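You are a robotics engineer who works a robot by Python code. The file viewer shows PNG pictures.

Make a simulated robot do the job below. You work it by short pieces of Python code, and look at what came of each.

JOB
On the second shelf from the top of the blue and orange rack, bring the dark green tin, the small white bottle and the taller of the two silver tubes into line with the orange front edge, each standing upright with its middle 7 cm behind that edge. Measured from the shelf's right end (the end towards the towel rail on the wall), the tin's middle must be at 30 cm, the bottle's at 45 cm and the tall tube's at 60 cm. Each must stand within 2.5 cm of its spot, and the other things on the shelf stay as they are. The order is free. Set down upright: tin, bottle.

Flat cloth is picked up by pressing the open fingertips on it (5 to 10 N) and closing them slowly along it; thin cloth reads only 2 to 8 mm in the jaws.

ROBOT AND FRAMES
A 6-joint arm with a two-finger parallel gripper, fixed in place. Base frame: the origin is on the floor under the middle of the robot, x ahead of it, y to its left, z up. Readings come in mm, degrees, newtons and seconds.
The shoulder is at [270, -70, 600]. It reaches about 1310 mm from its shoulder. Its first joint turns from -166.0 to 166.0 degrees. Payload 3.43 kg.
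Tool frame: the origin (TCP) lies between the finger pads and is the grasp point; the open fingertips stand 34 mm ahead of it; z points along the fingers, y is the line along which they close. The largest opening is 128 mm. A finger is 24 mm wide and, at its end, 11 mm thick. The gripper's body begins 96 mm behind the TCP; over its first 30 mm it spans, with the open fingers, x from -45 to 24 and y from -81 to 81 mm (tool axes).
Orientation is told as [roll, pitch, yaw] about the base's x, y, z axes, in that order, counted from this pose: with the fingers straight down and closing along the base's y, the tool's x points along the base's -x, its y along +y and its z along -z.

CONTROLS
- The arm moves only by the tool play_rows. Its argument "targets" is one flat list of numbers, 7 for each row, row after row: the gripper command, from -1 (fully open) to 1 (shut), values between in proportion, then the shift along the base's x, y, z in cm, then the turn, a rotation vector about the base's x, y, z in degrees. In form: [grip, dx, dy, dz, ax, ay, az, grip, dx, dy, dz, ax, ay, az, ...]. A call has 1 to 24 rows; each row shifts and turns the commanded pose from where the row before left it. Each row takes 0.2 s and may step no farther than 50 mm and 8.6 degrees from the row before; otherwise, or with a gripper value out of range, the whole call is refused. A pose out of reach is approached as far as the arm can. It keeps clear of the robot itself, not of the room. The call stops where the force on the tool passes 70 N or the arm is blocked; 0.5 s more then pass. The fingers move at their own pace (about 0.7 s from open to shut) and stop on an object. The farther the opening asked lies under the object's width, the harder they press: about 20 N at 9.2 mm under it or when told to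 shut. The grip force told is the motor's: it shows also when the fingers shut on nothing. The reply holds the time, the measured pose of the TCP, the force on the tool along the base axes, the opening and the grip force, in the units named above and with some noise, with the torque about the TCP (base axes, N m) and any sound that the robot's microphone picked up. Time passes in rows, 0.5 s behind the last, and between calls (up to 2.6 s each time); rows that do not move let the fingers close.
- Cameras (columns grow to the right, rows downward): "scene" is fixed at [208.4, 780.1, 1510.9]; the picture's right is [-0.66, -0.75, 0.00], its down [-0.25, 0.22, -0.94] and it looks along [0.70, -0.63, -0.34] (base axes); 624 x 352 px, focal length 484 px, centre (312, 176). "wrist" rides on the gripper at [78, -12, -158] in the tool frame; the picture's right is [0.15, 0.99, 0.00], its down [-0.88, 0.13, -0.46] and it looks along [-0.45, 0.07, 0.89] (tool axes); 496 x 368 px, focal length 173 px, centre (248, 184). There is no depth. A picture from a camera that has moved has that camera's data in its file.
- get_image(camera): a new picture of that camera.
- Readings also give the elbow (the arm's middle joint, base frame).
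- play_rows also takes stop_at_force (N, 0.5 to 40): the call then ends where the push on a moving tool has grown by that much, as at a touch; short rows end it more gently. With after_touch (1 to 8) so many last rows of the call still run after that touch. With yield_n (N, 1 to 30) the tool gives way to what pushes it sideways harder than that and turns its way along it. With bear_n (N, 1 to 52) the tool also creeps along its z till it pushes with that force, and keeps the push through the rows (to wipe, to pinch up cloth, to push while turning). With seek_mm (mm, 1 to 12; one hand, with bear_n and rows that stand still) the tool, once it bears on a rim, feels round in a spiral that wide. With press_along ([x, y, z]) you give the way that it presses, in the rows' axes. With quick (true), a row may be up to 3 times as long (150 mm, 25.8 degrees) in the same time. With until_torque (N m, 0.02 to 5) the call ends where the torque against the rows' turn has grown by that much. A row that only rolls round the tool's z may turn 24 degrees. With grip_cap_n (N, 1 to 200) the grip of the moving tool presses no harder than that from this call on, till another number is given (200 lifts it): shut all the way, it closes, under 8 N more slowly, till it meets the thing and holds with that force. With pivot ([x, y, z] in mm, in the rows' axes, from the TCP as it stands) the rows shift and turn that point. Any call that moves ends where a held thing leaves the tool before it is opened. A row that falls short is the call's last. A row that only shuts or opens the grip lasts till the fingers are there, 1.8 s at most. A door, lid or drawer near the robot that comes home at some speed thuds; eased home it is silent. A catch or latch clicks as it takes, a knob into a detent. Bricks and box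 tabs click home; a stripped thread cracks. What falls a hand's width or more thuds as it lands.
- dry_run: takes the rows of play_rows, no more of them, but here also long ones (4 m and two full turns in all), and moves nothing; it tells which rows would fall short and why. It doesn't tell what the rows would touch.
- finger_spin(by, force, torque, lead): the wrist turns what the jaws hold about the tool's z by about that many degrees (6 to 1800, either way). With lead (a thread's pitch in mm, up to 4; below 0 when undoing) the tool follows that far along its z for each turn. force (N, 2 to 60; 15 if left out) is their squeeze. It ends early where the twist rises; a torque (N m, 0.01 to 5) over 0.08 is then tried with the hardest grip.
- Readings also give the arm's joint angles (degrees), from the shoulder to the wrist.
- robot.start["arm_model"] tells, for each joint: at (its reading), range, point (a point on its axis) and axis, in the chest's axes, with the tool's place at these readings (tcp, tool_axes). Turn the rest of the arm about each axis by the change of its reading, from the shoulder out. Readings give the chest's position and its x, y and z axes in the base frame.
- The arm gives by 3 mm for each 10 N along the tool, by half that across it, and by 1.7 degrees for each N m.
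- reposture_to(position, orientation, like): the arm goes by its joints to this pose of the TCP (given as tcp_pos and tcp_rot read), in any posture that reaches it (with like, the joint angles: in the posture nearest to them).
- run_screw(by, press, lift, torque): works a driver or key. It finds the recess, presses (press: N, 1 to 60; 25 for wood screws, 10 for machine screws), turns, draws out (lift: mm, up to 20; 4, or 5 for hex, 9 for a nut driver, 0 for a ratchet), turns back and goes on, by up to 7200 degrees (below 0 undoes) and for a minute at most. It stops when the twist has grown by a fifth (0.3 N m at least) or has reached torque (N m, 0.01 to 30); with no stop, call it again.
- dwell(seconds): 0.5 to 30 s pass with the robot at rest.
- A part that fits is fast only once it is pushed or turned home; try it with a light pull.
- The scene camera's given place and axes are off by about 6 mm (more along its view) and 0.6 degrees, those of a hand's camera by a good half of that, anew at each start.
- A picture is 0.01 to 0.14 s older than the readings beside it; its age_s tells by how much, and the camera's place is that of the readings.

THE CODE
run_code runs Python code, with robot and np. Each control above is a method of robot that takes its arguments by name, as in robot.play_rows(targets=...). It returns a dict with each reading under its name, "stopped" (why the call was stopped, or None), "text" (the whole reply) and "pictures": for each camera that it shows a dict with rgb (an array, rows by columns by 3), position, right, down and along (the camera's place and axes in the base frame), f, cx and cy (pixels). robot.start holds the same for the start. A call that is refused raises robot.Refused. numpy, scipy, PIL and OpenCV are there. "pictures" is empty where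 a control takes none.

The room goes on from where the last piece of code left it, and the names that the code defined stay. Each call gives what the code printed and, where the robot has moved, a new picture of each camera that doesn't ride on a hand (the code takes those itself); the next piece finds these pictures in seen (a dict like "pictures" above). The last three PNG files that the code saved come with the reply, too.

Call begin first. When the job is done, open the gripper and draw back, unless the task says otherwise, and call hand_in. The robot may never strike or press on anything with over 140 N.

Request:
begin()

```text
The code runs in /workdir/runs/start0.
time: 0.0
tcp_pos: [657.4, 7.5, 927.5]
tcp_rot: [0.1, 0.1, 0.0]
force: [0.1, -0.6, -0.2]
torque: [-0.01, 0.02, 0.01]
opening: 128.1
grasp_force: 0.1
joint angles: [-11.5, -14.1, 0.0, 107.8, 0.0, 86.3, 11.5]
elbow: [176.2, -85.9, 1169.8]
chest position: [271.0, -0.3, 599.2]
chest axes: [[1.0, 0.0, -0.0013], [0.0, 1.0, 0.0006], [0.0013, -0.0006, 1.0]]
at 0 s; pictures: scene
```

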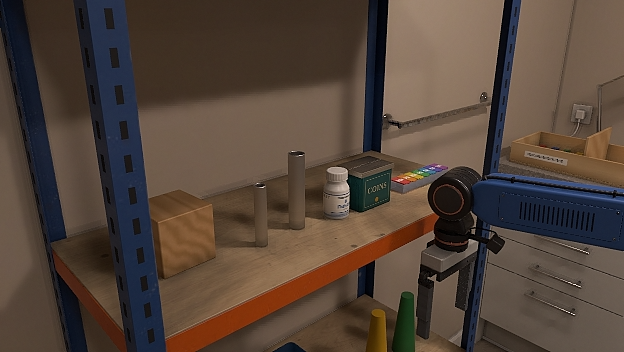

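```python
from PIL import Image
import json
print({k:(v if k!='pictures' else list(v.keys())) for k,v in robot.start.items()})
s=robot.get_image(camera='scene')
print(s.keys())
p=s['pictures']['scene']
print({k:v for k,v in p.items() if k!='rgb'})
Image.fromarray(p['rgb']).resize((624*3,352*3),Image.LANCZOS).save('scene0.png')
w=robot.get_image(camera='wrist')
p=w['pictures']['wrist']
print({k:v for k,v in p.items() if k!='rgb'})
Image.fromarray(p['rgb']).resize((496*3,368*3),Image.LANCZOS).save('wrist0.png')
```

```text
{'stopped': None, 'text': 'time: 0.0\ntcp_pos: [657.4, 7.5, 927.5]\ntcp_rot: [0.1, 0.1, 0.0]\nforce: [0.1, -0.6, -0.2]\ntorque: [-0.01, 0.02, 0.01]\nopening: 128.1\ngrasp_force: 0.1\njoint angles: [-11.5, -14.1, 0.0, 107.8, 0.0, 86.3, 11.5]\nelbow: [176.2, -85.9, 1169.8]\nchest position: [271.0, -0.3, 599.2]\nchest axes: [[1.0, 0.0, -0.0013], [0.0, 1.0, 0.0006], [0.0013, -0.0006, 1.0]]', 'time': 0.0, 'tcp_pos': [657.4, 7.5, 927.5], 'tcp_rot': [0.1, 0.1, 0.0], 'force': [0.1, -0.6, -0.2], 'torque': [-0.01, 0.02, 0.01], 'opening': 128.1, 'grasp_force': 0.1, 'joint angles': [-11.5, -14.1, 0.0, 107.8, 0.0, 86.3, 11.5], 'elbow': [176.2, -85.9, 1169.8], 'chest position': [271.0, -0.3, 599.2], 'chest axes': [[1.0, 0.0, -0.0013], [0.0, 1.0, 0.0006], [0.0013, -0.0006, 1.0]], 'pictures': ['scene', 'wrist'], 'arm_model': {'at': [-11.48, -14.1, 0.0, 107.77, -0.01, 86.3, 11.47], 'range': [[-164.0, 164.0], [-84.0, 118.0], [0.0, 0.0], [2.0, 147.0], [-164.0, 164.0], [-115.0, 115.0], [-172.0, 172.0]], 'point': [[-0.6, -69.7, -163.4], [-0.8, -69.6, 1.6], [-42.0, -77.9, 168.1], [-95.4, -88.4, 567.6], [59.9, -56.8, 602.5], [384.2, 9.0, 581.7], [384.4, 9.0, 511.7]], 'axis': [[0.0013, -0.0006, -1.0], [-0.199, 0.98, -0.0008], [0.0, 0.0, 0.0], [-0.199, 0.98, -0.0008], [0.9781,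 0.1985, -0.063], [-0.199, 0.98, -0.0009], [0.0016, -0.0006, -1.0]], 'slides': [False, False, False, False, False, False, False], 'tcp': [384.6, 8.9, 330.7], 'tool_axes': [[-1.0, -0.0001, -0.0016], [-0.0001, 1.0, -0.0006], [0.0016, -0.0006, -1.0]]}}
dict_keys(['stopped', 'text', 'taken', 'pictures'])
{'position': array([ 208.4,  780.1, 1510.9]), 'right': array([-0.6638, -0.7479,  0.    ]), 'down': array([-0.2514,  0.2231, -0.9418]), 'along': array([ 0.7044, -0.6252, -0.3361]), 'f': 483.6, 'cx': 312.0, 'cy': 176.0, 'age_s': 0.033}
{'position': array([ 5.8090e+02, -7.0000e-01,  1.0839e+03]), 'right': array([-1.464e-01,  9.892e-01, -3.000e-04]), 'down': array([0.8805, 0.1304, 0.4556]), 'along': array([ 0.4508,  0.0665, -0.8902]), 'f': 172.6, 'cx': 248.0, 'cy': 184.0, 'age_s': 0.04}
at 0 s; pictures: scene0.png, wrist0.png
```

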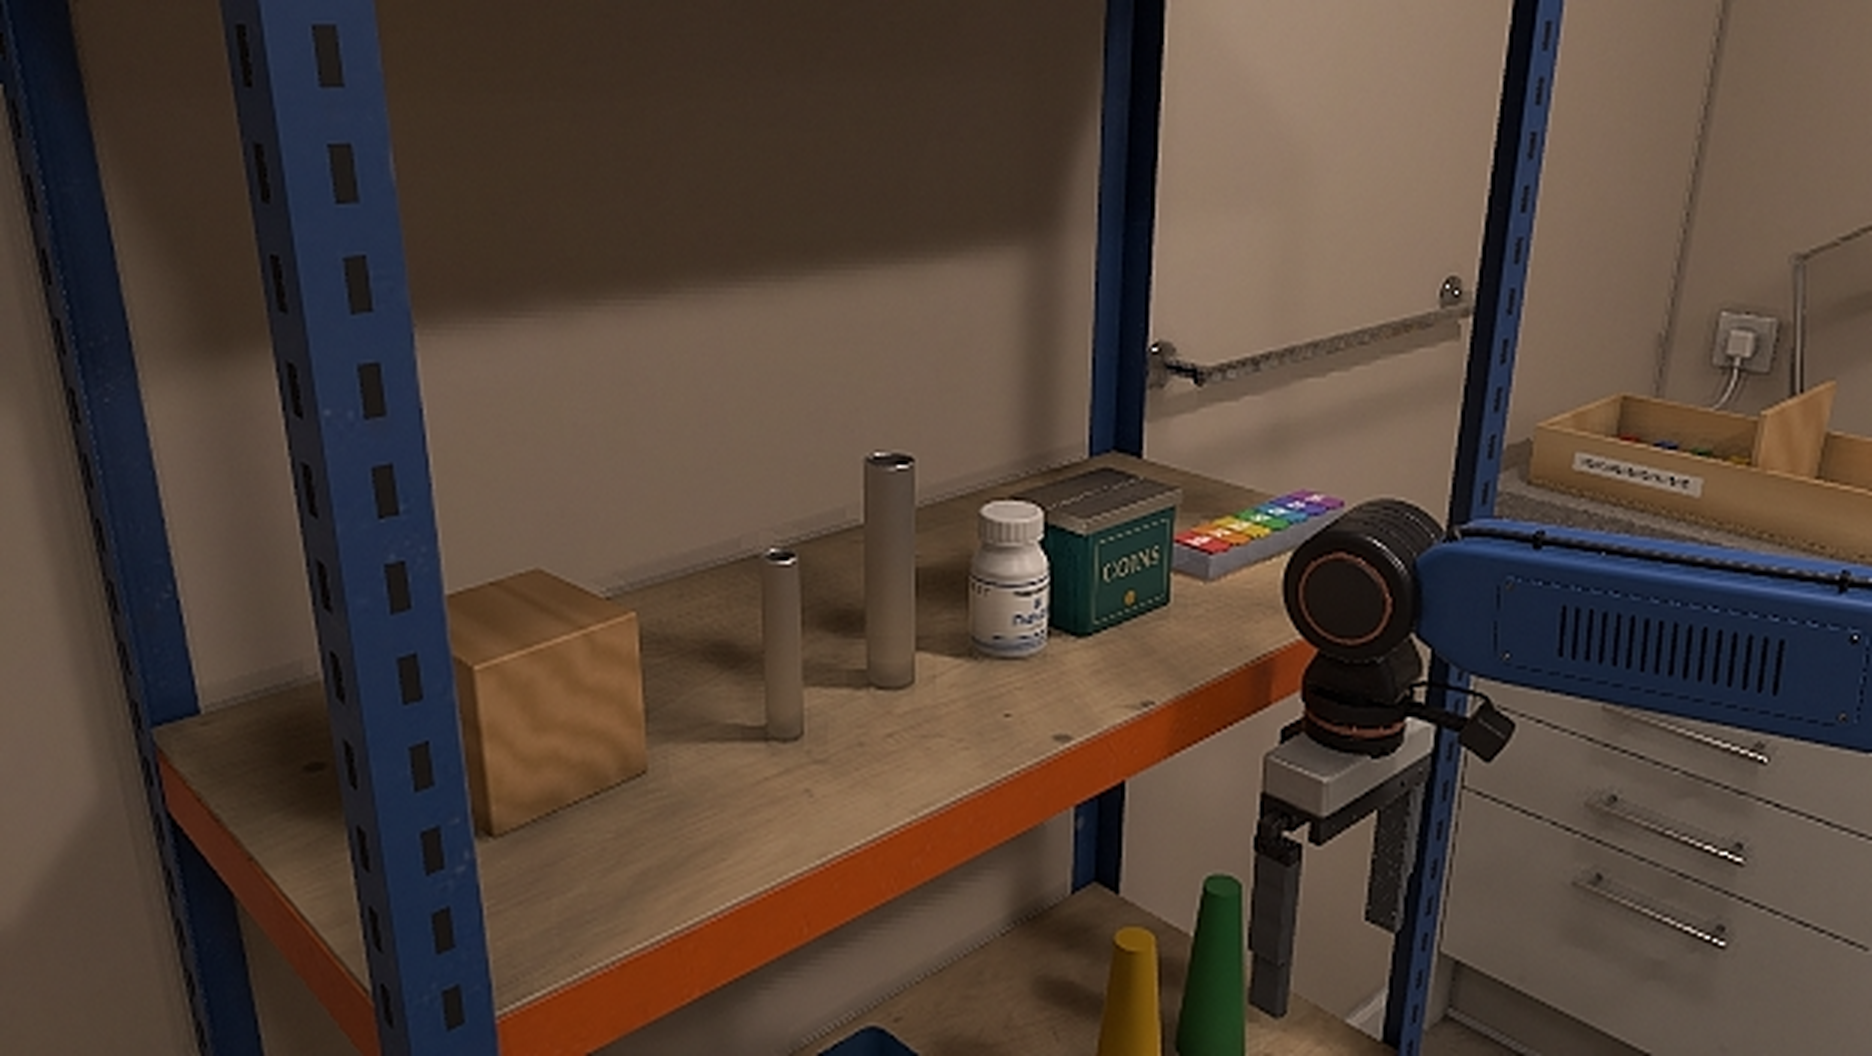

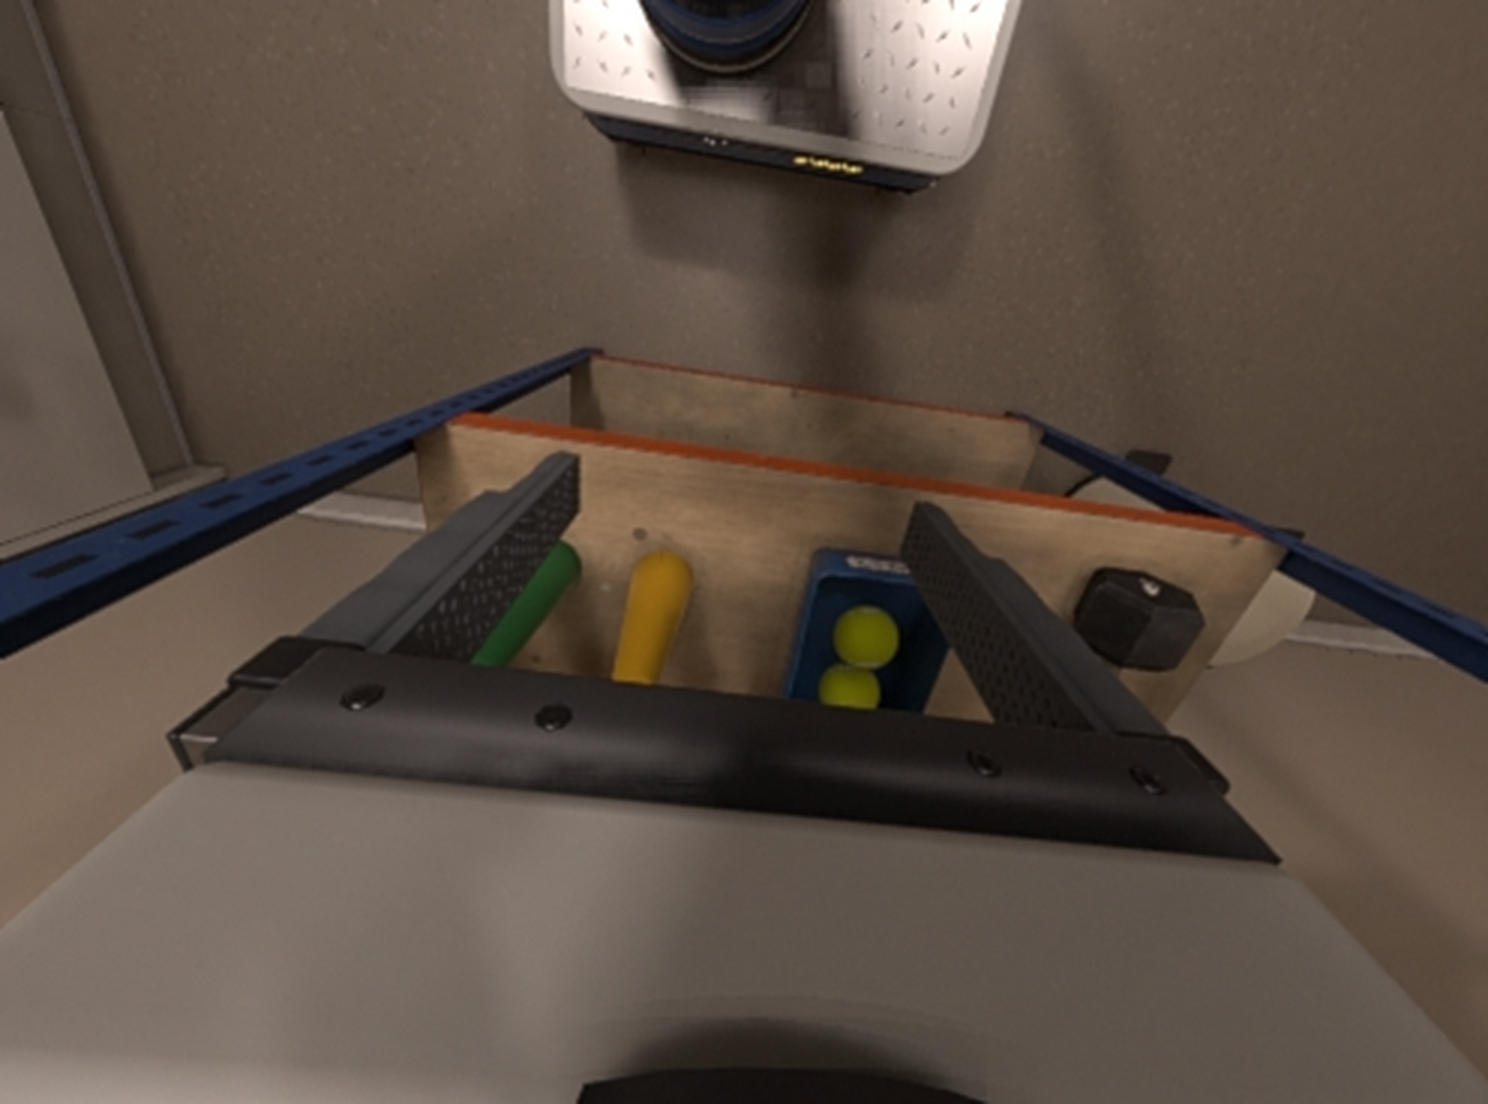

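```python
from scipy.spatial.transform import Rotation as Rot
S0=s['pictures']['scene']; W0=w['pictures']['wrist']
def ray(p,u,v):
    d=np.array(p['along'])+np.array(p['right'])*(u-p['cx'])/p['f']+np.array(p['down'])*(v-p['cy'])/p['f']
    return np.array(p['position'],float),d/np.linalg.norm(d)
def onplane(p,u,v,ax,val):
    o,d=ray(p,u,v); return o+d*(val-o[ax])/d[ax]
def proj(p,X):
    d=np.array(X,float)-p['position']; z=d@p['along']
    return np.array([p['cx']+p['f']*(d@p['right'])/z,p['cy']+p['f']*(d@p['down'])/z])
def tri(rs):
    A=np.zeros((3,3));b=np.zeros(3)
    for o,d in rs:
        M=np.eye(3)-np.outer(d,d);A+=M;b+=M@o
    X=np.linalg.solve(A,b)
    return X,[np.linalg.norm(np.cross(X-o,d)) for o,d in rs]
np.set_printoptions(precision=1,suppress=True)
for z in [1000,1050,1100,1150]:
    print(z)
    for n,(u,v) in dict(fl=(497,1018),fr=(1310,640),bl=(155,730),br=(1112,452),tall=(890,680),short=(784,733),bot=(1008,645),tinFL=(1085,636),tinFR=(1169,605)).items():
        print('  ',n,onplane(S0,u/3,v/3,2,z))
for z in [500,550,600,650]:
    print(z,[onplane(W0,u/3,v/3,2,z) for u,v in [(455,424),(1255,537)]], onplane(S0,1097/3,885/3,2,z),onplane(S0,1400/3,1045/3,2,z))
print(proj(S0,[657.4,7.5+70,927.5-34])*3,proj(S0,[657.4,7.5-70,927.5-34])*3)
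```

```text
1000
   fl [ 849.1  527.4 1000. ]
   fr [ 850.6 -220.7 1000. ]
   bl [1331.1  570.7 1000. ]
   br [1343.4 -516.2 1000. ]
   tall [1029.9  100.8 1000. ]
   short [1012.5  219.  1000. ]
   bot [1015.8  -18.8 1000. ]
   tinFL [ 985.1  -81.9 1000. ]
   tinFR [ 981.8 -190.5 1000. ]
1050
   fl [ 786.4  552.2 1050. ]
   fr [ 787.8 -122.7 1050. ]
   bl [1221.2  591.2 1050. ]
   br [1232.3 -389.4 1050. ]
   tall [ 949.5  167.2 1050. ]
   short [ 933.8  273.9 1050. ]
   bot [ 936.8   59.4 1050. ]
   tinFL [ 909.1    2.4 1050. ]
   tinFR [ 906.1  -95.5 1050. ]
1100
   fl [ 723.7  576.9 1100. ]
   fr [ 724.9  -24.8 1100. ]
   bl [1111.4  611.7 1100. ]
   br [1121.2 -262.5 1100. ]
   tall [ 869.1  233.7 1100. ]
   short [ 855.1  328.8 1100. ]
   bot [ 857.8  137.6 1100. ]
   tinFL [ 833.    86.8 1100. ]
   tinFR [ 830.4   -0.5 1100. ]
1150
   fl [ 661.   601.6 1150. ]
   fr [ 662.1   73.2 1150. ]
   bl [1001.5  632.2 1150. ]
   br [1010.1 -135.6 1150. ]
   tall [ 788.7  300.2 1150. ]
   short [ 776.4  383.7 1150. ]
   bot [ 778.7  215.8 1150. ]
   tinFL [ 757.   171.1 1150. ]
   tinFR [ 754.7   94.5 1150. ]
500 [array([ 764.3, -302.3,  500. ]), array([762.3, 670.6, 500. ])] [1221.1 -382.9  500. ] [ 814.2 -401.1  500. ]
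550 [array([ 748.6, -276.4,  550. ]), array([746.8, 613.1, 550. ])] [1171.  -325.4  550. ] [ 784.2 -342.7  550. ]
600 [array([ 732.9, -250.6,  600. ]), array([731.3, 555.6, 600. ])] [1120.9 -267.9  600. ] [ 754.2 -284.3  600. ]
650 [array([ 717.2, -224.8,  650. ]), array([715.7, 498.1, 650. ])] [1070.9 -210.3  650. ] [ 724.3 -225.9  650. ]
[1278.6  997.8] [1394.7  915.5]
at 0 s; pictures: none, as the robot has not moved
```

```python
R0=np.diag([-1.,1,-1])
def Rof(rpy): return Rot.from_euler('xyz',rpy,degrees=True).as_matrix()@R0
last=robot.start
G=-1.0
def mkrows(pos,rpy,grip,step=30,astep=6,frm=None):
    p0=np.array(last['tcp_pos'] if frm is None else frm[0],float); Ra=Rof(last['tcp_rot'] if frm is None else frm[1])
    d=np.array(pos,float)-p0
    rv=Rot.from_matrix(Rof(rpy)@Ra.T).as_rotvec(degrees=True)
    n=max(1,int(np.ceil(max(np.linalg.norm(d)/step,np.linalg.norm(rv)/astep))))
    return [[grip,*(d/n/10),*(rv/n)] for _ in range(n)]
def flat(rows): return [float(x) for r in rows for x in r]
def brief(r):
    print('t',r.get('time'),'pos',r.get('tcp_pos'),'rot',r.get('tcp_rot'),'F',r.get('force'),'T',r.get('torque'),'open',r.get('opening'),'gf',r.get('grasp_force'),'q',r.get('joint angles'),'stopped',r.get('stopped'))
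    for l in r['text'].split('\n'):
        if not l.startswith(('time','tcp_','force:','torque','opening','grasp_force','joint','elbow','chest')): print('   >',l)
def play(rows,**kw):
    global last
    for i in range(0,len(rows),24):
        r=robot.play_rows(targets=flat(rows[i:i+24]),**kw); last=r; brief(r)
        if r['stopped']: break
    return r
def goto(pos,rpy,grip=None,step=30,astep=6,**kw):
    global G
    if grip is not None: G=grip
    return play(mkrows(pos,rpy,G,step,astep),**kw)
pics={}
def snap(name,cam='wrist',k=3,flip=True):
    p=robot.get_image(camera=cam)['pictures'][cam]; pics[name]=p
    im=Image.fromarray(p['rgb']); im=im.resize((im.width*k,im.height*k),Image.LANCZOS)
    if cam=='wrist' and flip: im=im.rotate(180)
    im.save(name+'.png'); return p
goto([540,7.5,927.5],[0,0,0])
print(robot.dry_run(targets=flat(mkrows([540,60,1300],[0,-30,0],-1)))['text'])
```

```text
t 1.9 pos [539.3, 8.6, 928.8] rot [0.2, 0.1, 0.0] F [-0.5, 0.1, -0.1] T [-0.01, -0.02, -0.02] open 128.1 gf 0.0 q [-16.4, -25.7, 0.0, 115.6, 0.0, 90.2, 16.4] stopped None
every row is in reach
at 2 s; pictures: scene
```

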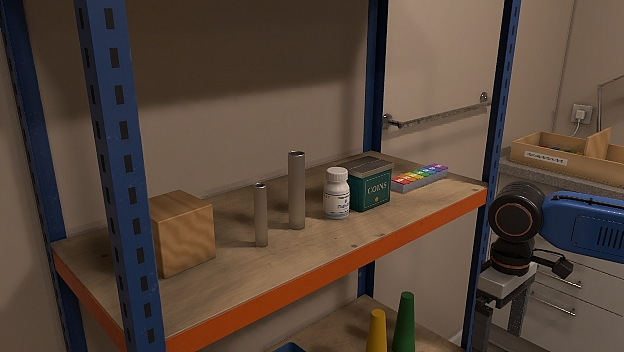

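```python
snap('scene1','scene')
goto([560,60,1280],[0,-40,0])
snap('w1')
```

```text
t 4.8 pos [559.8, 59.6, 1278.7] rot [-0.2, -40.2, -0.3] F [-0.7, 0.3, -1.1] T [0.03, 0.01, 0.02] open 128.1 gf 0.0 q [-46.4, -22.7, 0.0, 76.0, -28.4, 96.1, 35.8] stopped None
at 5 s; pictures: scene, scene1.png, w1.png
```

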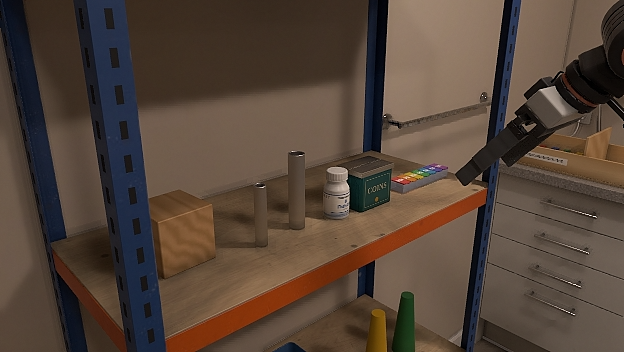

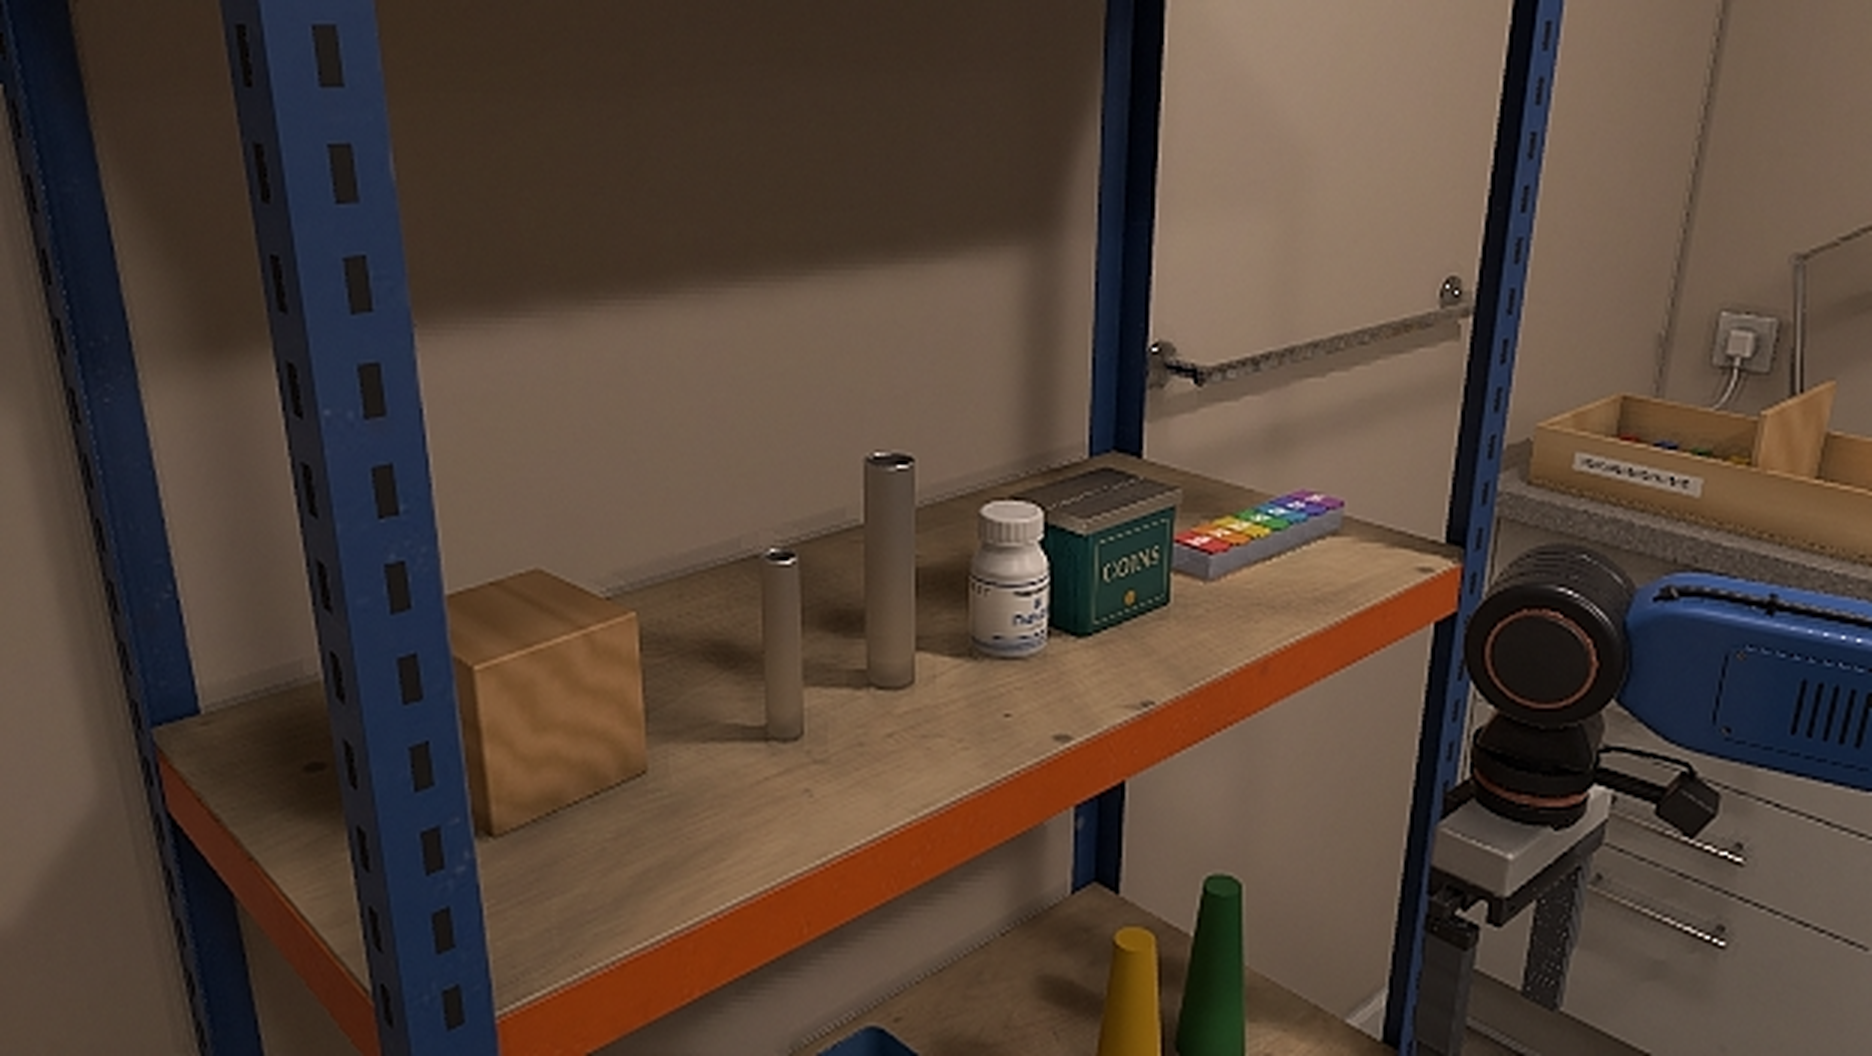

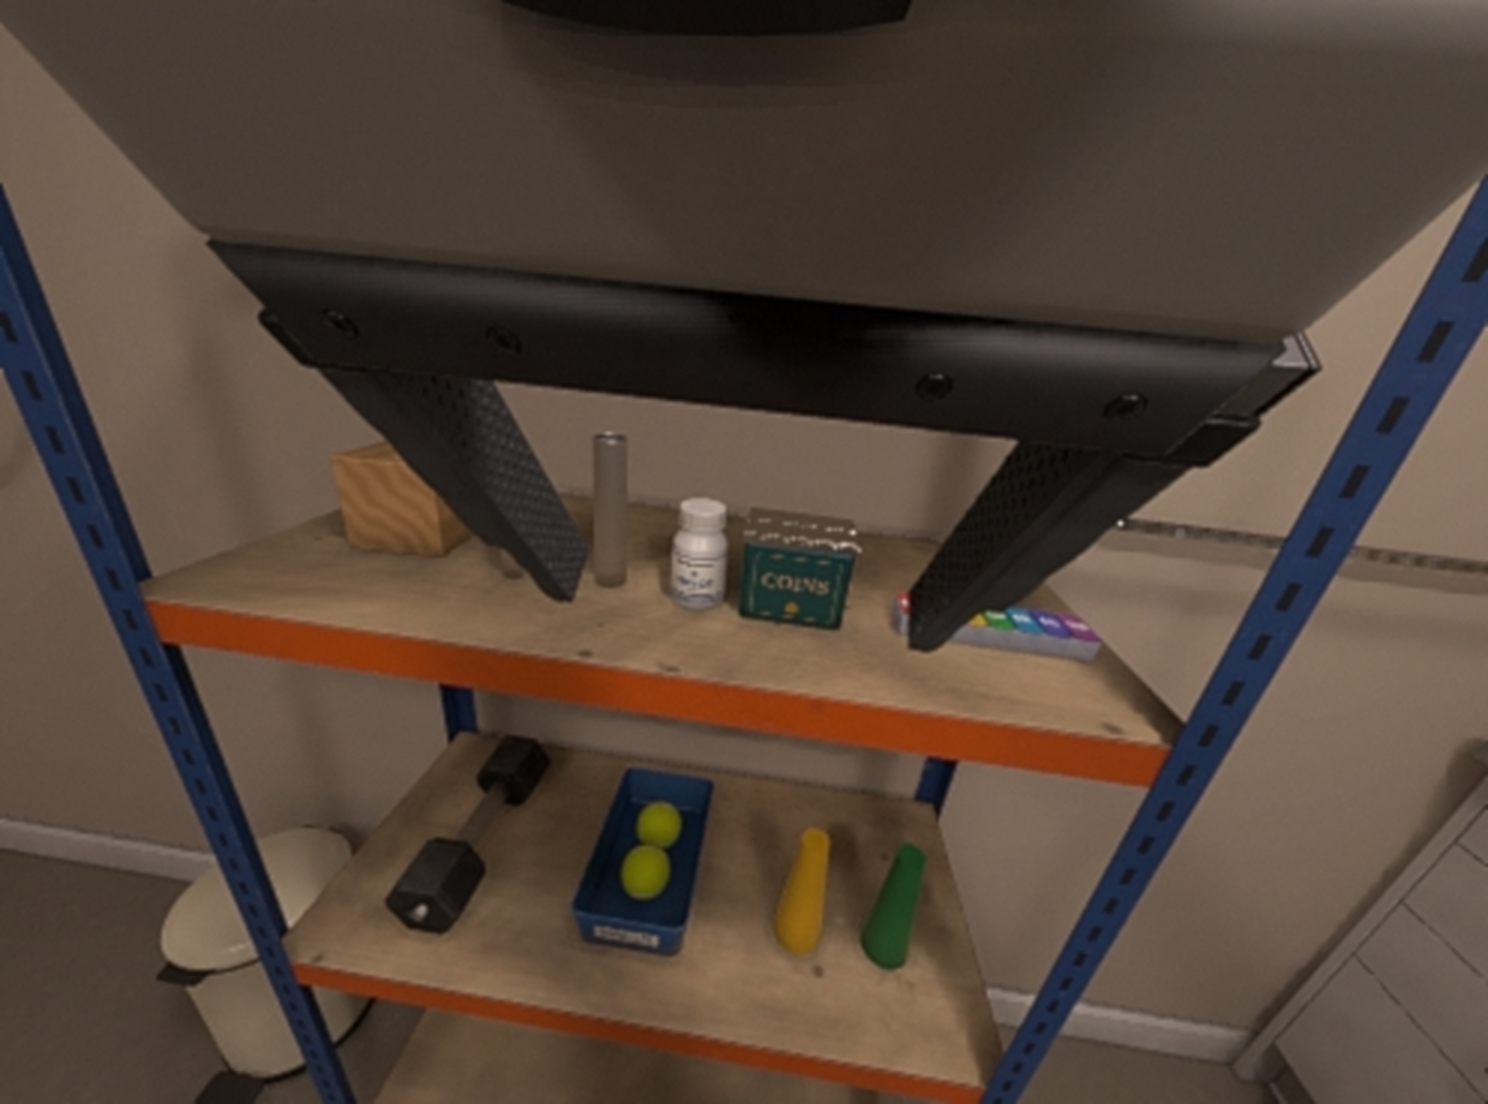

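```python
def rw(name,X,Y,k=3): return ray(pics[name],496-X/k,368-Y/k)
def rs(name,X,Y,k=3): return ray(pics[name],X/k,Y/k)
pts=dict(k1=((586,653),(1063,737)),k2=((668,668),(1146,704)),k3=((1110,728),(1427,569)),tubetop=((610,436),(889,461)),coin=((792,608),(1131,597)),
 cap=((703,507),(1011,510)),tinFL=((741,619),(1085,636)),tinFR=((839,630),(1169,605)),xyFR=((1094,660),(1341,527)),blockFR=((443,557),(647,772)),blockFL=((349,547),(495,834)),blockTFL=((333,456),(472,665)))
for n,(a,b) in pts.items():
    print(n,*tri([rw('w1',*a),rs('scene1',*b)]))
```

```text
k1 [ 749.7  196.2 1093.1] [np.float64(0.6674706199746435), np.float64(0.6674706199744456)]
k2 [ 744.3  125.4 1094.1] [np.float64(0.7157795203440382), np.float64(0.7157795203435456)]
k3 [ 757.5 -232.9 1089.6] [np.float64(0.058008217498354164), np.float64(0.05800821749827291)]
tubetop [ 882.1  221.9 1245.7] [np.float64(1.9644759005100463), np.float64(1.964475900510009)]
coin [ 843.1   28.  1110.9] [np.float64(0.7121894555476402), np.float64(0.7121894555476208)]
cap [ 869.5  125.5 1192.7] [np.float64(0.39219906112840786), np.float64(0.3921990611281706)]
tinFL [ 842.7   75.7 1092.8] [np.float64(0.6679985332248054), np.float64(0.6679985332247991)]
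tinFR [ 847.5  -21.1 1090.5] [np.float64(1.5167256121676307), np.float64(1.51672561216744)]
xyFR [ 866.3 -276.2 1086.8] [np.float64(0.7520919856695552), np.float64(0.7520919856697698)]
blockFR [ 881.8  408.4 1093. ] [np.float64(1.1393837019296689), np.float64(1.1393837019296107)]
blockFL [ 871.8  507.4 1095.6] [np.float64(0.4552174589665996), np.float64(0.45521745896651983)]
blockTFL [ 876.   507.3 1194. ] [np.float64(0.7567861020023291), np.float64(0.7567861020022459)]
at 5 s; pictures: none, as the robot has not moved
```

```python
rows=mkrows([600,100,1480],[0,-100,0],-1)
print(robot.dry_run(targets=flat(rows))['text'])
goto([600,100,1480],[0,-100,0])
snap('w2')
```

```text
every row is in reach
t 7.3 pos [599.8, 99.4, 1480.6] rot [-179.7, -80.2, 179.9] F [-0.2, 0.8, 0.4] T [0.02, 0.06, 0.02] open 128.1 gf 0.0 q [-64.6, -24.7, 0.0, 82.1, -84.4, 63.1, 58.2] stopped None
at 7 s; pictures: scene, w2.png
```

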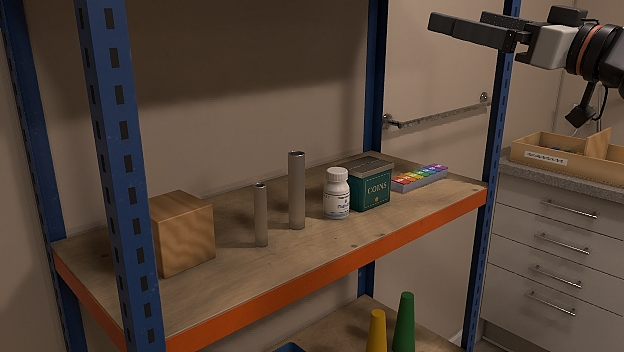

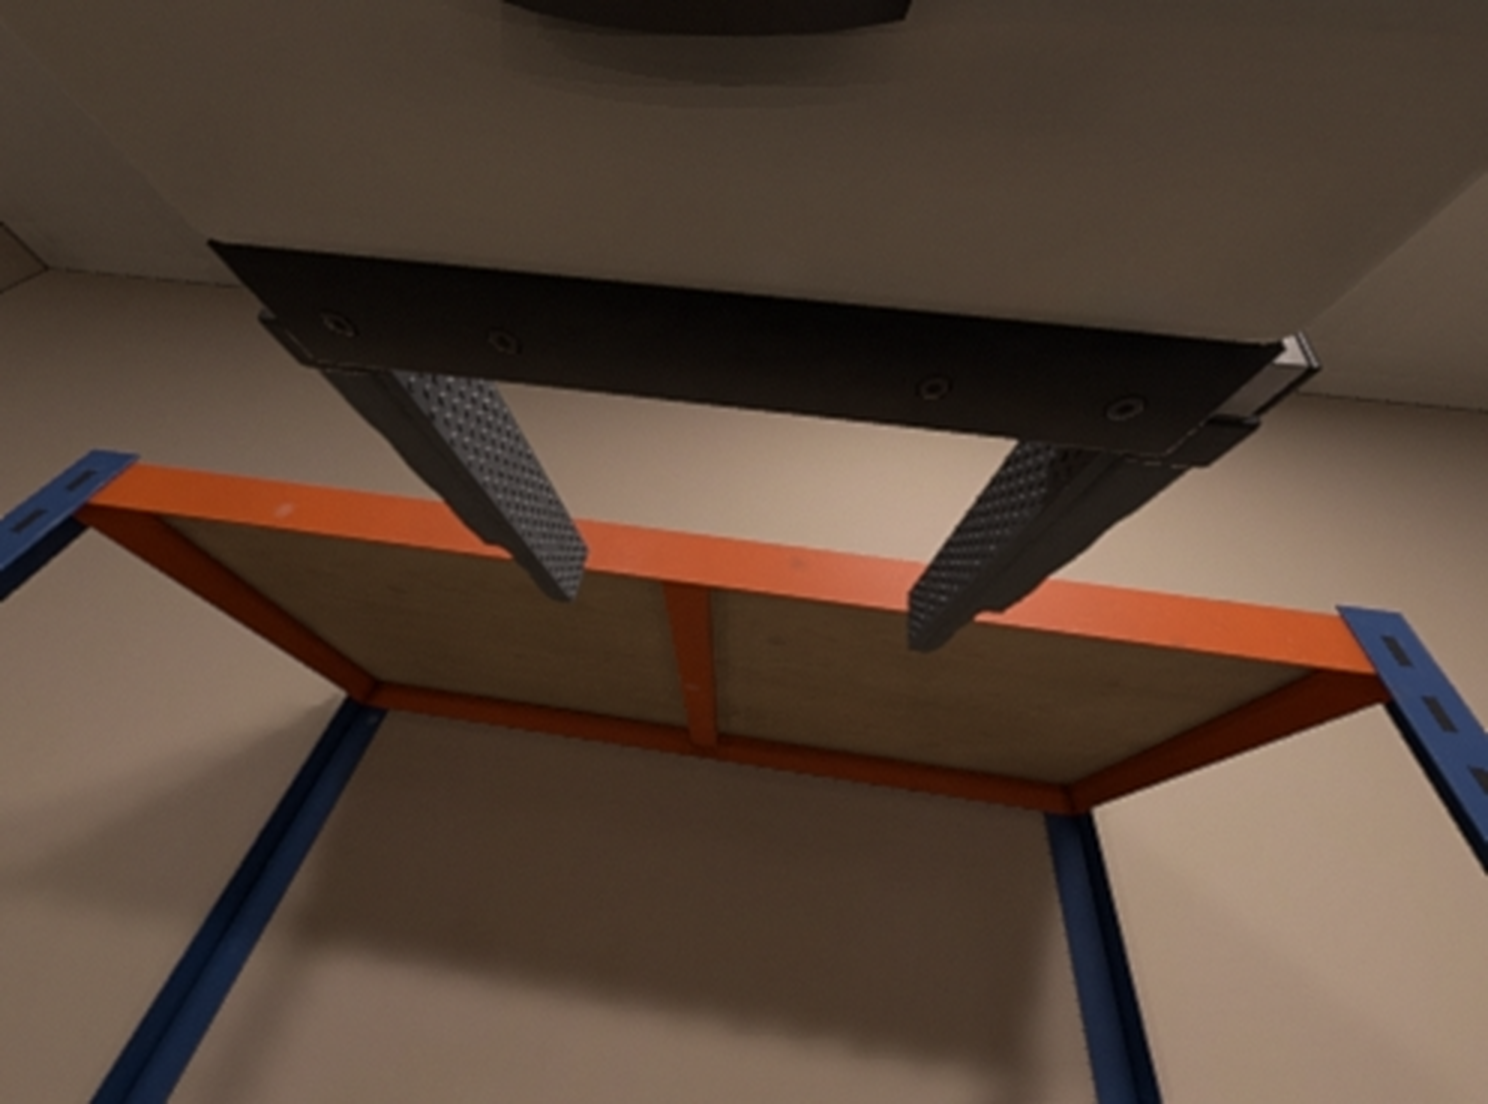

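```python
def pl(r,ax,val):
    o,d=r; return o+d*(val-o[ax])/d[ax]
for X,Y in [(90,503),(685,582),(1372,673),(135,462),(1338,616)]:
    print(pl(rw('w2',X,Y),0,730))
for X,Y in [(150,603),(600,663),(1170,749),(165,642),(1152,786)]:
    print(pl(rw('w1',X,Y),2,1092),pl(rw('w1',X,Y),0,730))
goto([620,40,1330],[0,-45,0])
goto([680,-120,1280],[0,-45,0])
snap('w3')
goto([700,60,1250],[0,-45,0])
snap('w4')
goto([700,220,1250],[0,-45,0])
snap('w5')
```

```text
[ 730.   560.1 1549.7]
[ 730.   146.3 1551. ]
[ 730.  -256.6 1552.4]
[ 730.   563.7 1589.9]
[ 730.  -257.5 1590.5]
[ 733.7  568.3 1092. ] [ 730.   562.6 1094.9]
[ 741.8  181.2 1092. ] [ 730.   176.8 1101. ]
[ 739.1 -266.8 1092. ] [ 730.  -258.2 1099. ]
[ 690.2  501.6 1092. ] [ 730.   563.1 1056.3]
[ 695.9 -227.5 1092. ] [ 730.  -259.8 1062. ]
t 9.7 pos [619.7, 40.1, 1330.5] rot [-0.2, -45.0, 0.5] F [0.6, 0.9, 0.2] T [0.01, -0.01, -0.03] open 128.1 gf 0.0 q [-33.0, -18.3, 0.0, 67.7, -22.4, 90.4, 24.0] stopped None
t 11.3 pos [678.9, -120.9, 1278.8] rot [0.2, -45.1, -0.1] F [0.0, 0.7, -0.8] T [0.0, 0.01, 0.02] open 128.1 gf 0.0 q [12.3, -19.5, 0.0, 76.6, 8.9, 78.6, -10.4] stopped None
t 13.2 pos [699.8, 62.1, 1250.5] rot [-0.3, -45.0, -0.3] F [-0.1, 0.6, 0.8] T [-0.01, -0.02, -0.04] open 128.1 gf 0.0 q [-28.4, -17.1, 0.0, 79.0, -20.8, 77.6, 25.8] stopped None
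t 14.8 pos [700.7, 219.5, 1249.3] rot [0.1, -45.2, -0.2] F [1.0, -1.2, -0.1] T [-0.02, 0.0, -0.03] open 128.1 gf 0.0 q [-49.3, -8.0, 0.0, 71.9, -32.8, 83.9, 43.3] stopped None
at 15 s; pictures: scene, w3.png, w4.png, w5.png
```

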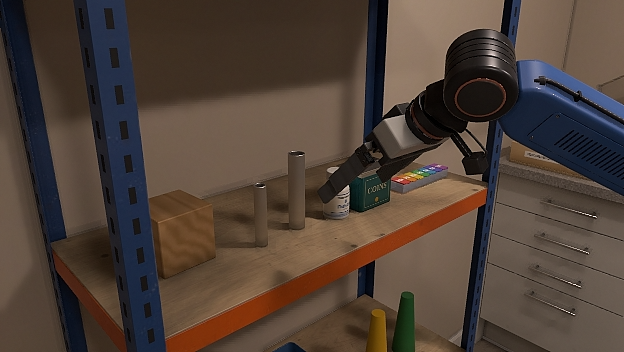

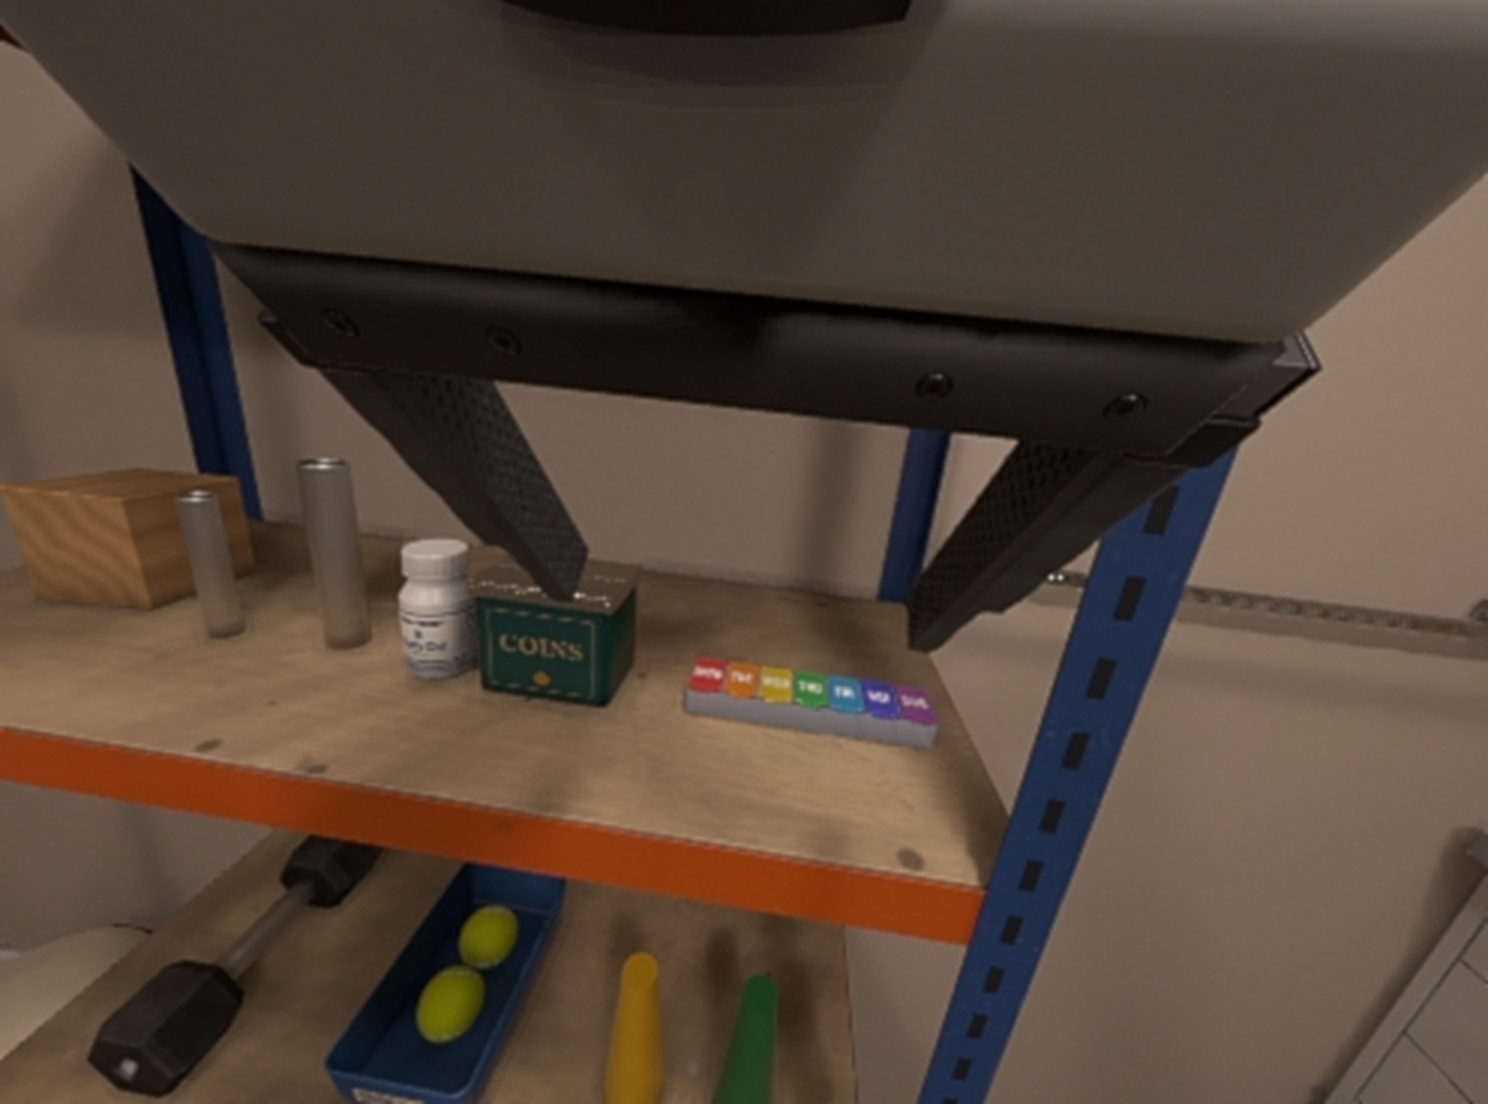

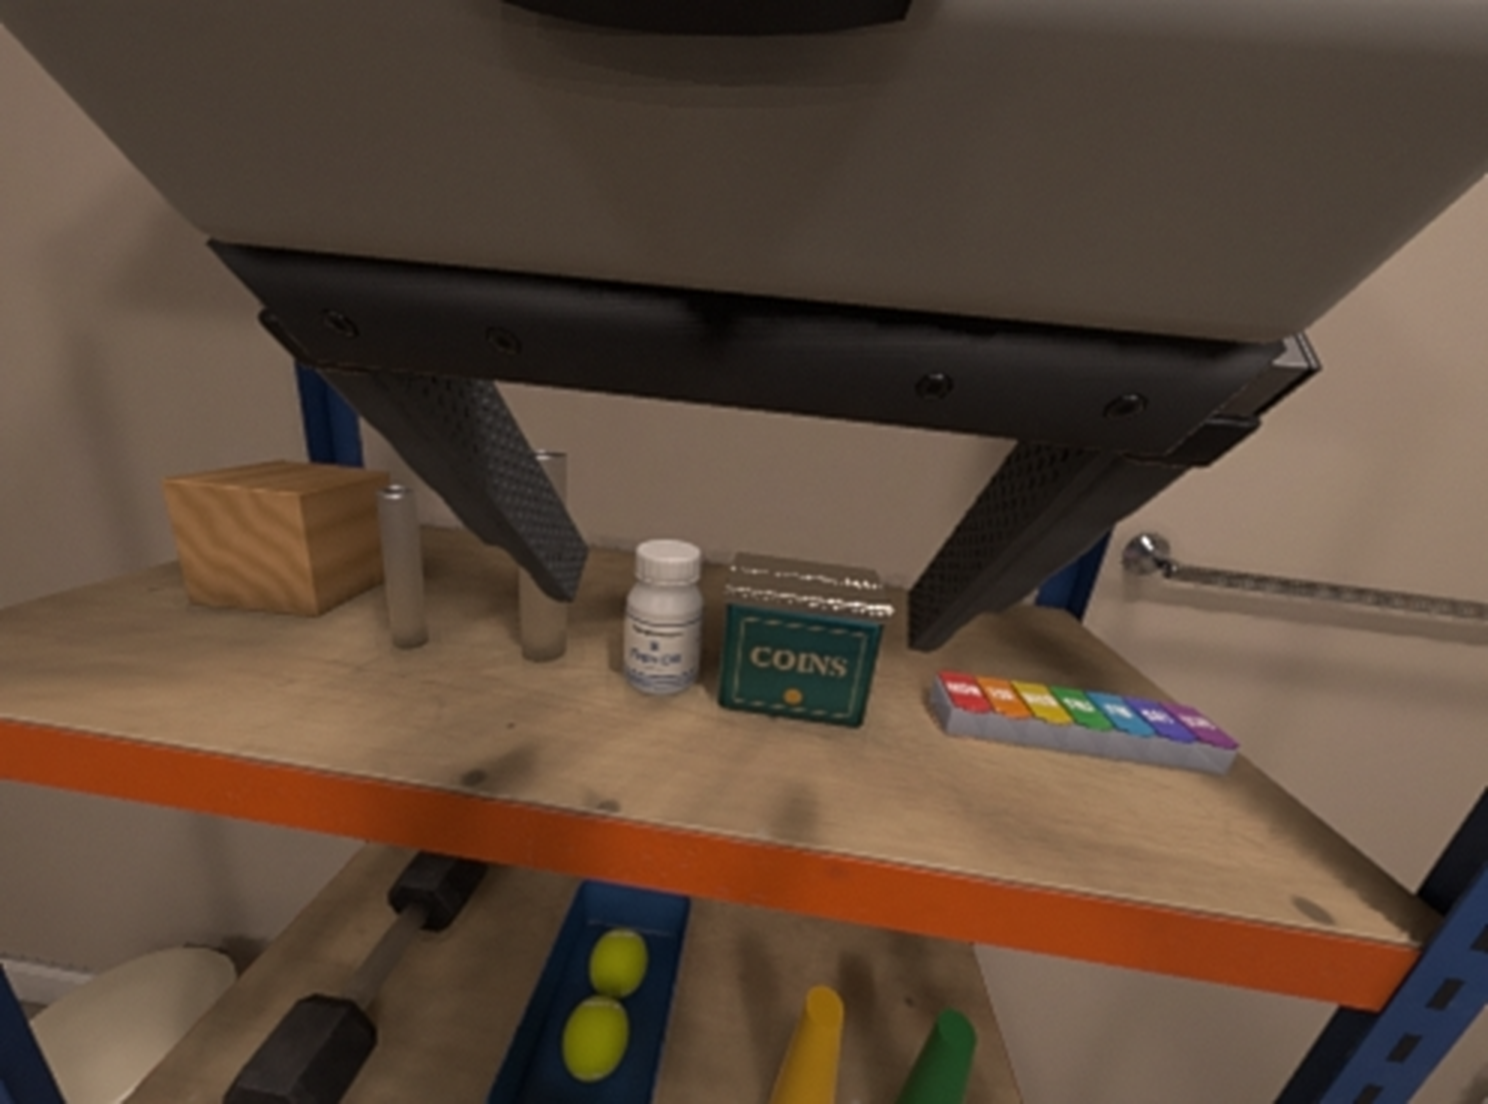

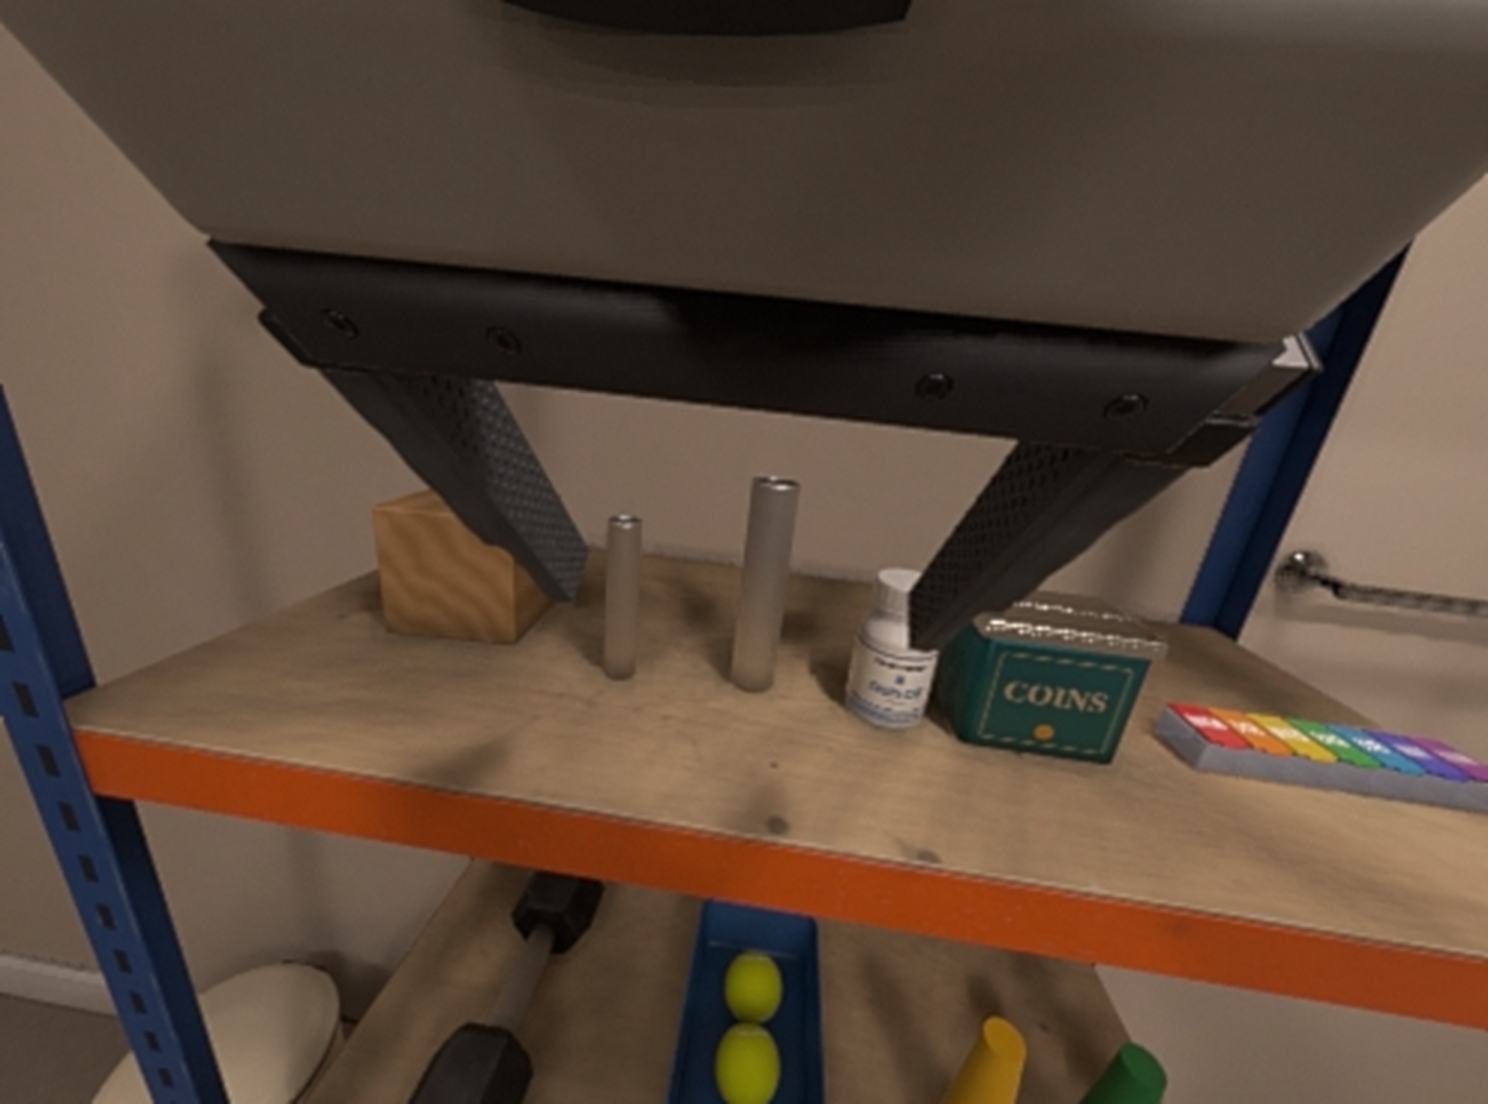

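```python
from scipy.optimize import least_squares
obs={
'k1':dict(w1=(586,653),w3=(208,745),w4=(473,777),w5=(776,824),scene1=(1063,737)),
'k2':dict(w1=(668,668),w3=(316,768),w4=(607,806),w5=(927,856),scene1=(1146,704)),
'k3':dict(w1=(1110,728),w3=(910,859),w4=(1313,910),scene1=(1427,569)),
'k4':dict(w4=(511,725),w5=(774,764),scene1=(1007,715)),
'coin':dict(w1=(792,608),w3=(541,678),w4=(793,696),w5=(1043,732),scene1=(1131,597)),
'tubetop':dict(w1=(610,436),w3=(323,463),w5=(775,483),scene1=(889,461)),
'shorttop':dict(w3=(197,495),w4=(395,490),w5=(624,520),scene1=(780,554)),
'cap':dict(w1=(703,507),w3=(434,548),w4=(668,549),scene1=(1011,510)),
'blockFR':dict(w1=(443,557),w3=(150,609),w4=(316,616),w5=(514,643),scene1=(647,772)),
'blockFL':dict(w1=(349,547),w3=(37,599),w4=(190,603),w5=(386,631),scene1=(495,834)),
'blockTFL':dict(w1=(333,456),w4=(165,482),w5=(374,511),scene1=(472,665)),
'pillFR':dict(w1=(1094,660),w3=(932,747),w4=(1226,773),scene1=(1341,527)),
'pillFL':dict(w3=(686,713),w4=(947,737),w5=(1199,770),scene1=(1208,582)),
'eR':dict(w1=(1170,749),w3=(985,888),w4=(1422,950),scene1=(1461,566)),
'eRb':dict(w1=(1152,786),w3=(968,945),w4=(1381,1011),scene1=(1456,610)),
'eL':dict(w1=(150,603),w5=(76,732),scene1=(497,1018)),
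'eLb':dict(w1=(165,642),w5=(97,794)),
}
def camfix(name,c):
    p=pics[name]; M=np.array([p['right'],p['down'],p['along']]).T
    U,_,Vt=np.linalg.svd(M); M=U@Vt
    cc=c[:8] if p['cx']==248 else c[8:16]
    return np.array(p['position'])+M@cc[:3], M@Rot.from_rotvec(cc[3:6],degrees=True).as_matrix(), p['f']*(1+cc[7]), cc[6], p
def projc(name,X,c):
    o,M,f,k,p=camfix(name,c); d=(np.array(X)-o)@M; xy=d[...,:2]/d[...,2:3]; xy=xy*(1+k*(xy**2).sum(-1,keepdims=True))
    uv=xy*f+[p['cx'],p['cy']]
    return (np.array([496,368])-uv)*3 if p['cx']==248 else uv*3
def rayc(name,X,Y,c=None):
    c=CAL if c is None else c
    o,M,f,k,p=camfix(name,c)
    uv=np.array([496-X/3,368-Y/3]) if p['cx']==248 else np.array([X/3,Y/3])
    xd=(uv-[p['cx'],p['cy']])/f; xy=xd.copy()
    for _ in range(30): xy=xd/(1+k*(xy@xy))
    d=M@np.array([*xy,1]); return o,d/np.linalg.norm(d)
sig=np.array([2,2,3,.35,.35,.35,.03,.01, 4,4,8,.6,.6,.6,.05,.01])
def BA():
    names=list(obs)
    X0=[tri([rayc(n,*uv,np.zeros(16)) for n,uv in obs[k].items()])[0] for k in names]
    def res(x):
        c=x[:16]; r=list(c/sig)
        for i,k in enumerate(names):
            for n,uv in obs[k].items(): r+=list((projc(n,x[16+3*i:19+3*i],c)-uv)/2.0)
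        return np.array(r)
    sol=least_squares(res,np.r_[np.zeros(16),np.ravel(X0)],x_scale='jac',loss='soft_l1')
    print('rms',np.sqrt(np.mean(sol.fun[16:]**2))*2,'cal',np.round(sol.x[:16],3).tolist())
    P={k:sol.x[16+3*i:19+3*i] for i,k in enumerate(names)}
    for k in names: print(k,P[k])
    return sol.x[:16],P
CAL,P=BA()
```

```text
rms 0.9907711126469733 cal [0.188, -0.165, 0.323, 0.047, 0.149, 0.094, -0.0, -0.002, 0.018, -0.513, 3.994, 0.111, 0.563, -0.042, -0.005, 0.004]
k1 [ 740.7  194.3 1099.2]
k2 [ 736.8  121.3 1098.9]
k3 [ 742.8 -221.6 1099.2]
k4 [ 784.8  197.6 1098.5]
coin [ 829.4   30.4 1117.9]
tubetop [ 871.2  218.9 1247.4]
shorttop [ 856.9  314.3 1213.8]
cap [ 857.   124.9 1197.5]
blockFR [ 870.7  402.8 1099.7]
blockFL [ 862.7  499.9 1100.4]
blockTFL [ 866.5  500.3 1196.4]
pillFR [ 843.1 -257.8 1099.6]
pillFL [ 840.2  -76.5 1098.4]
eR [ 732.7 -259.6 1096.9]
eRb [ 731.6 -259.6 1057.9]
eL [ 728.6  565.4 1096.4]
eLb [ 725.3  560.4 1059.9]
at 15 s; pictures: none, as the robot has not moved
```

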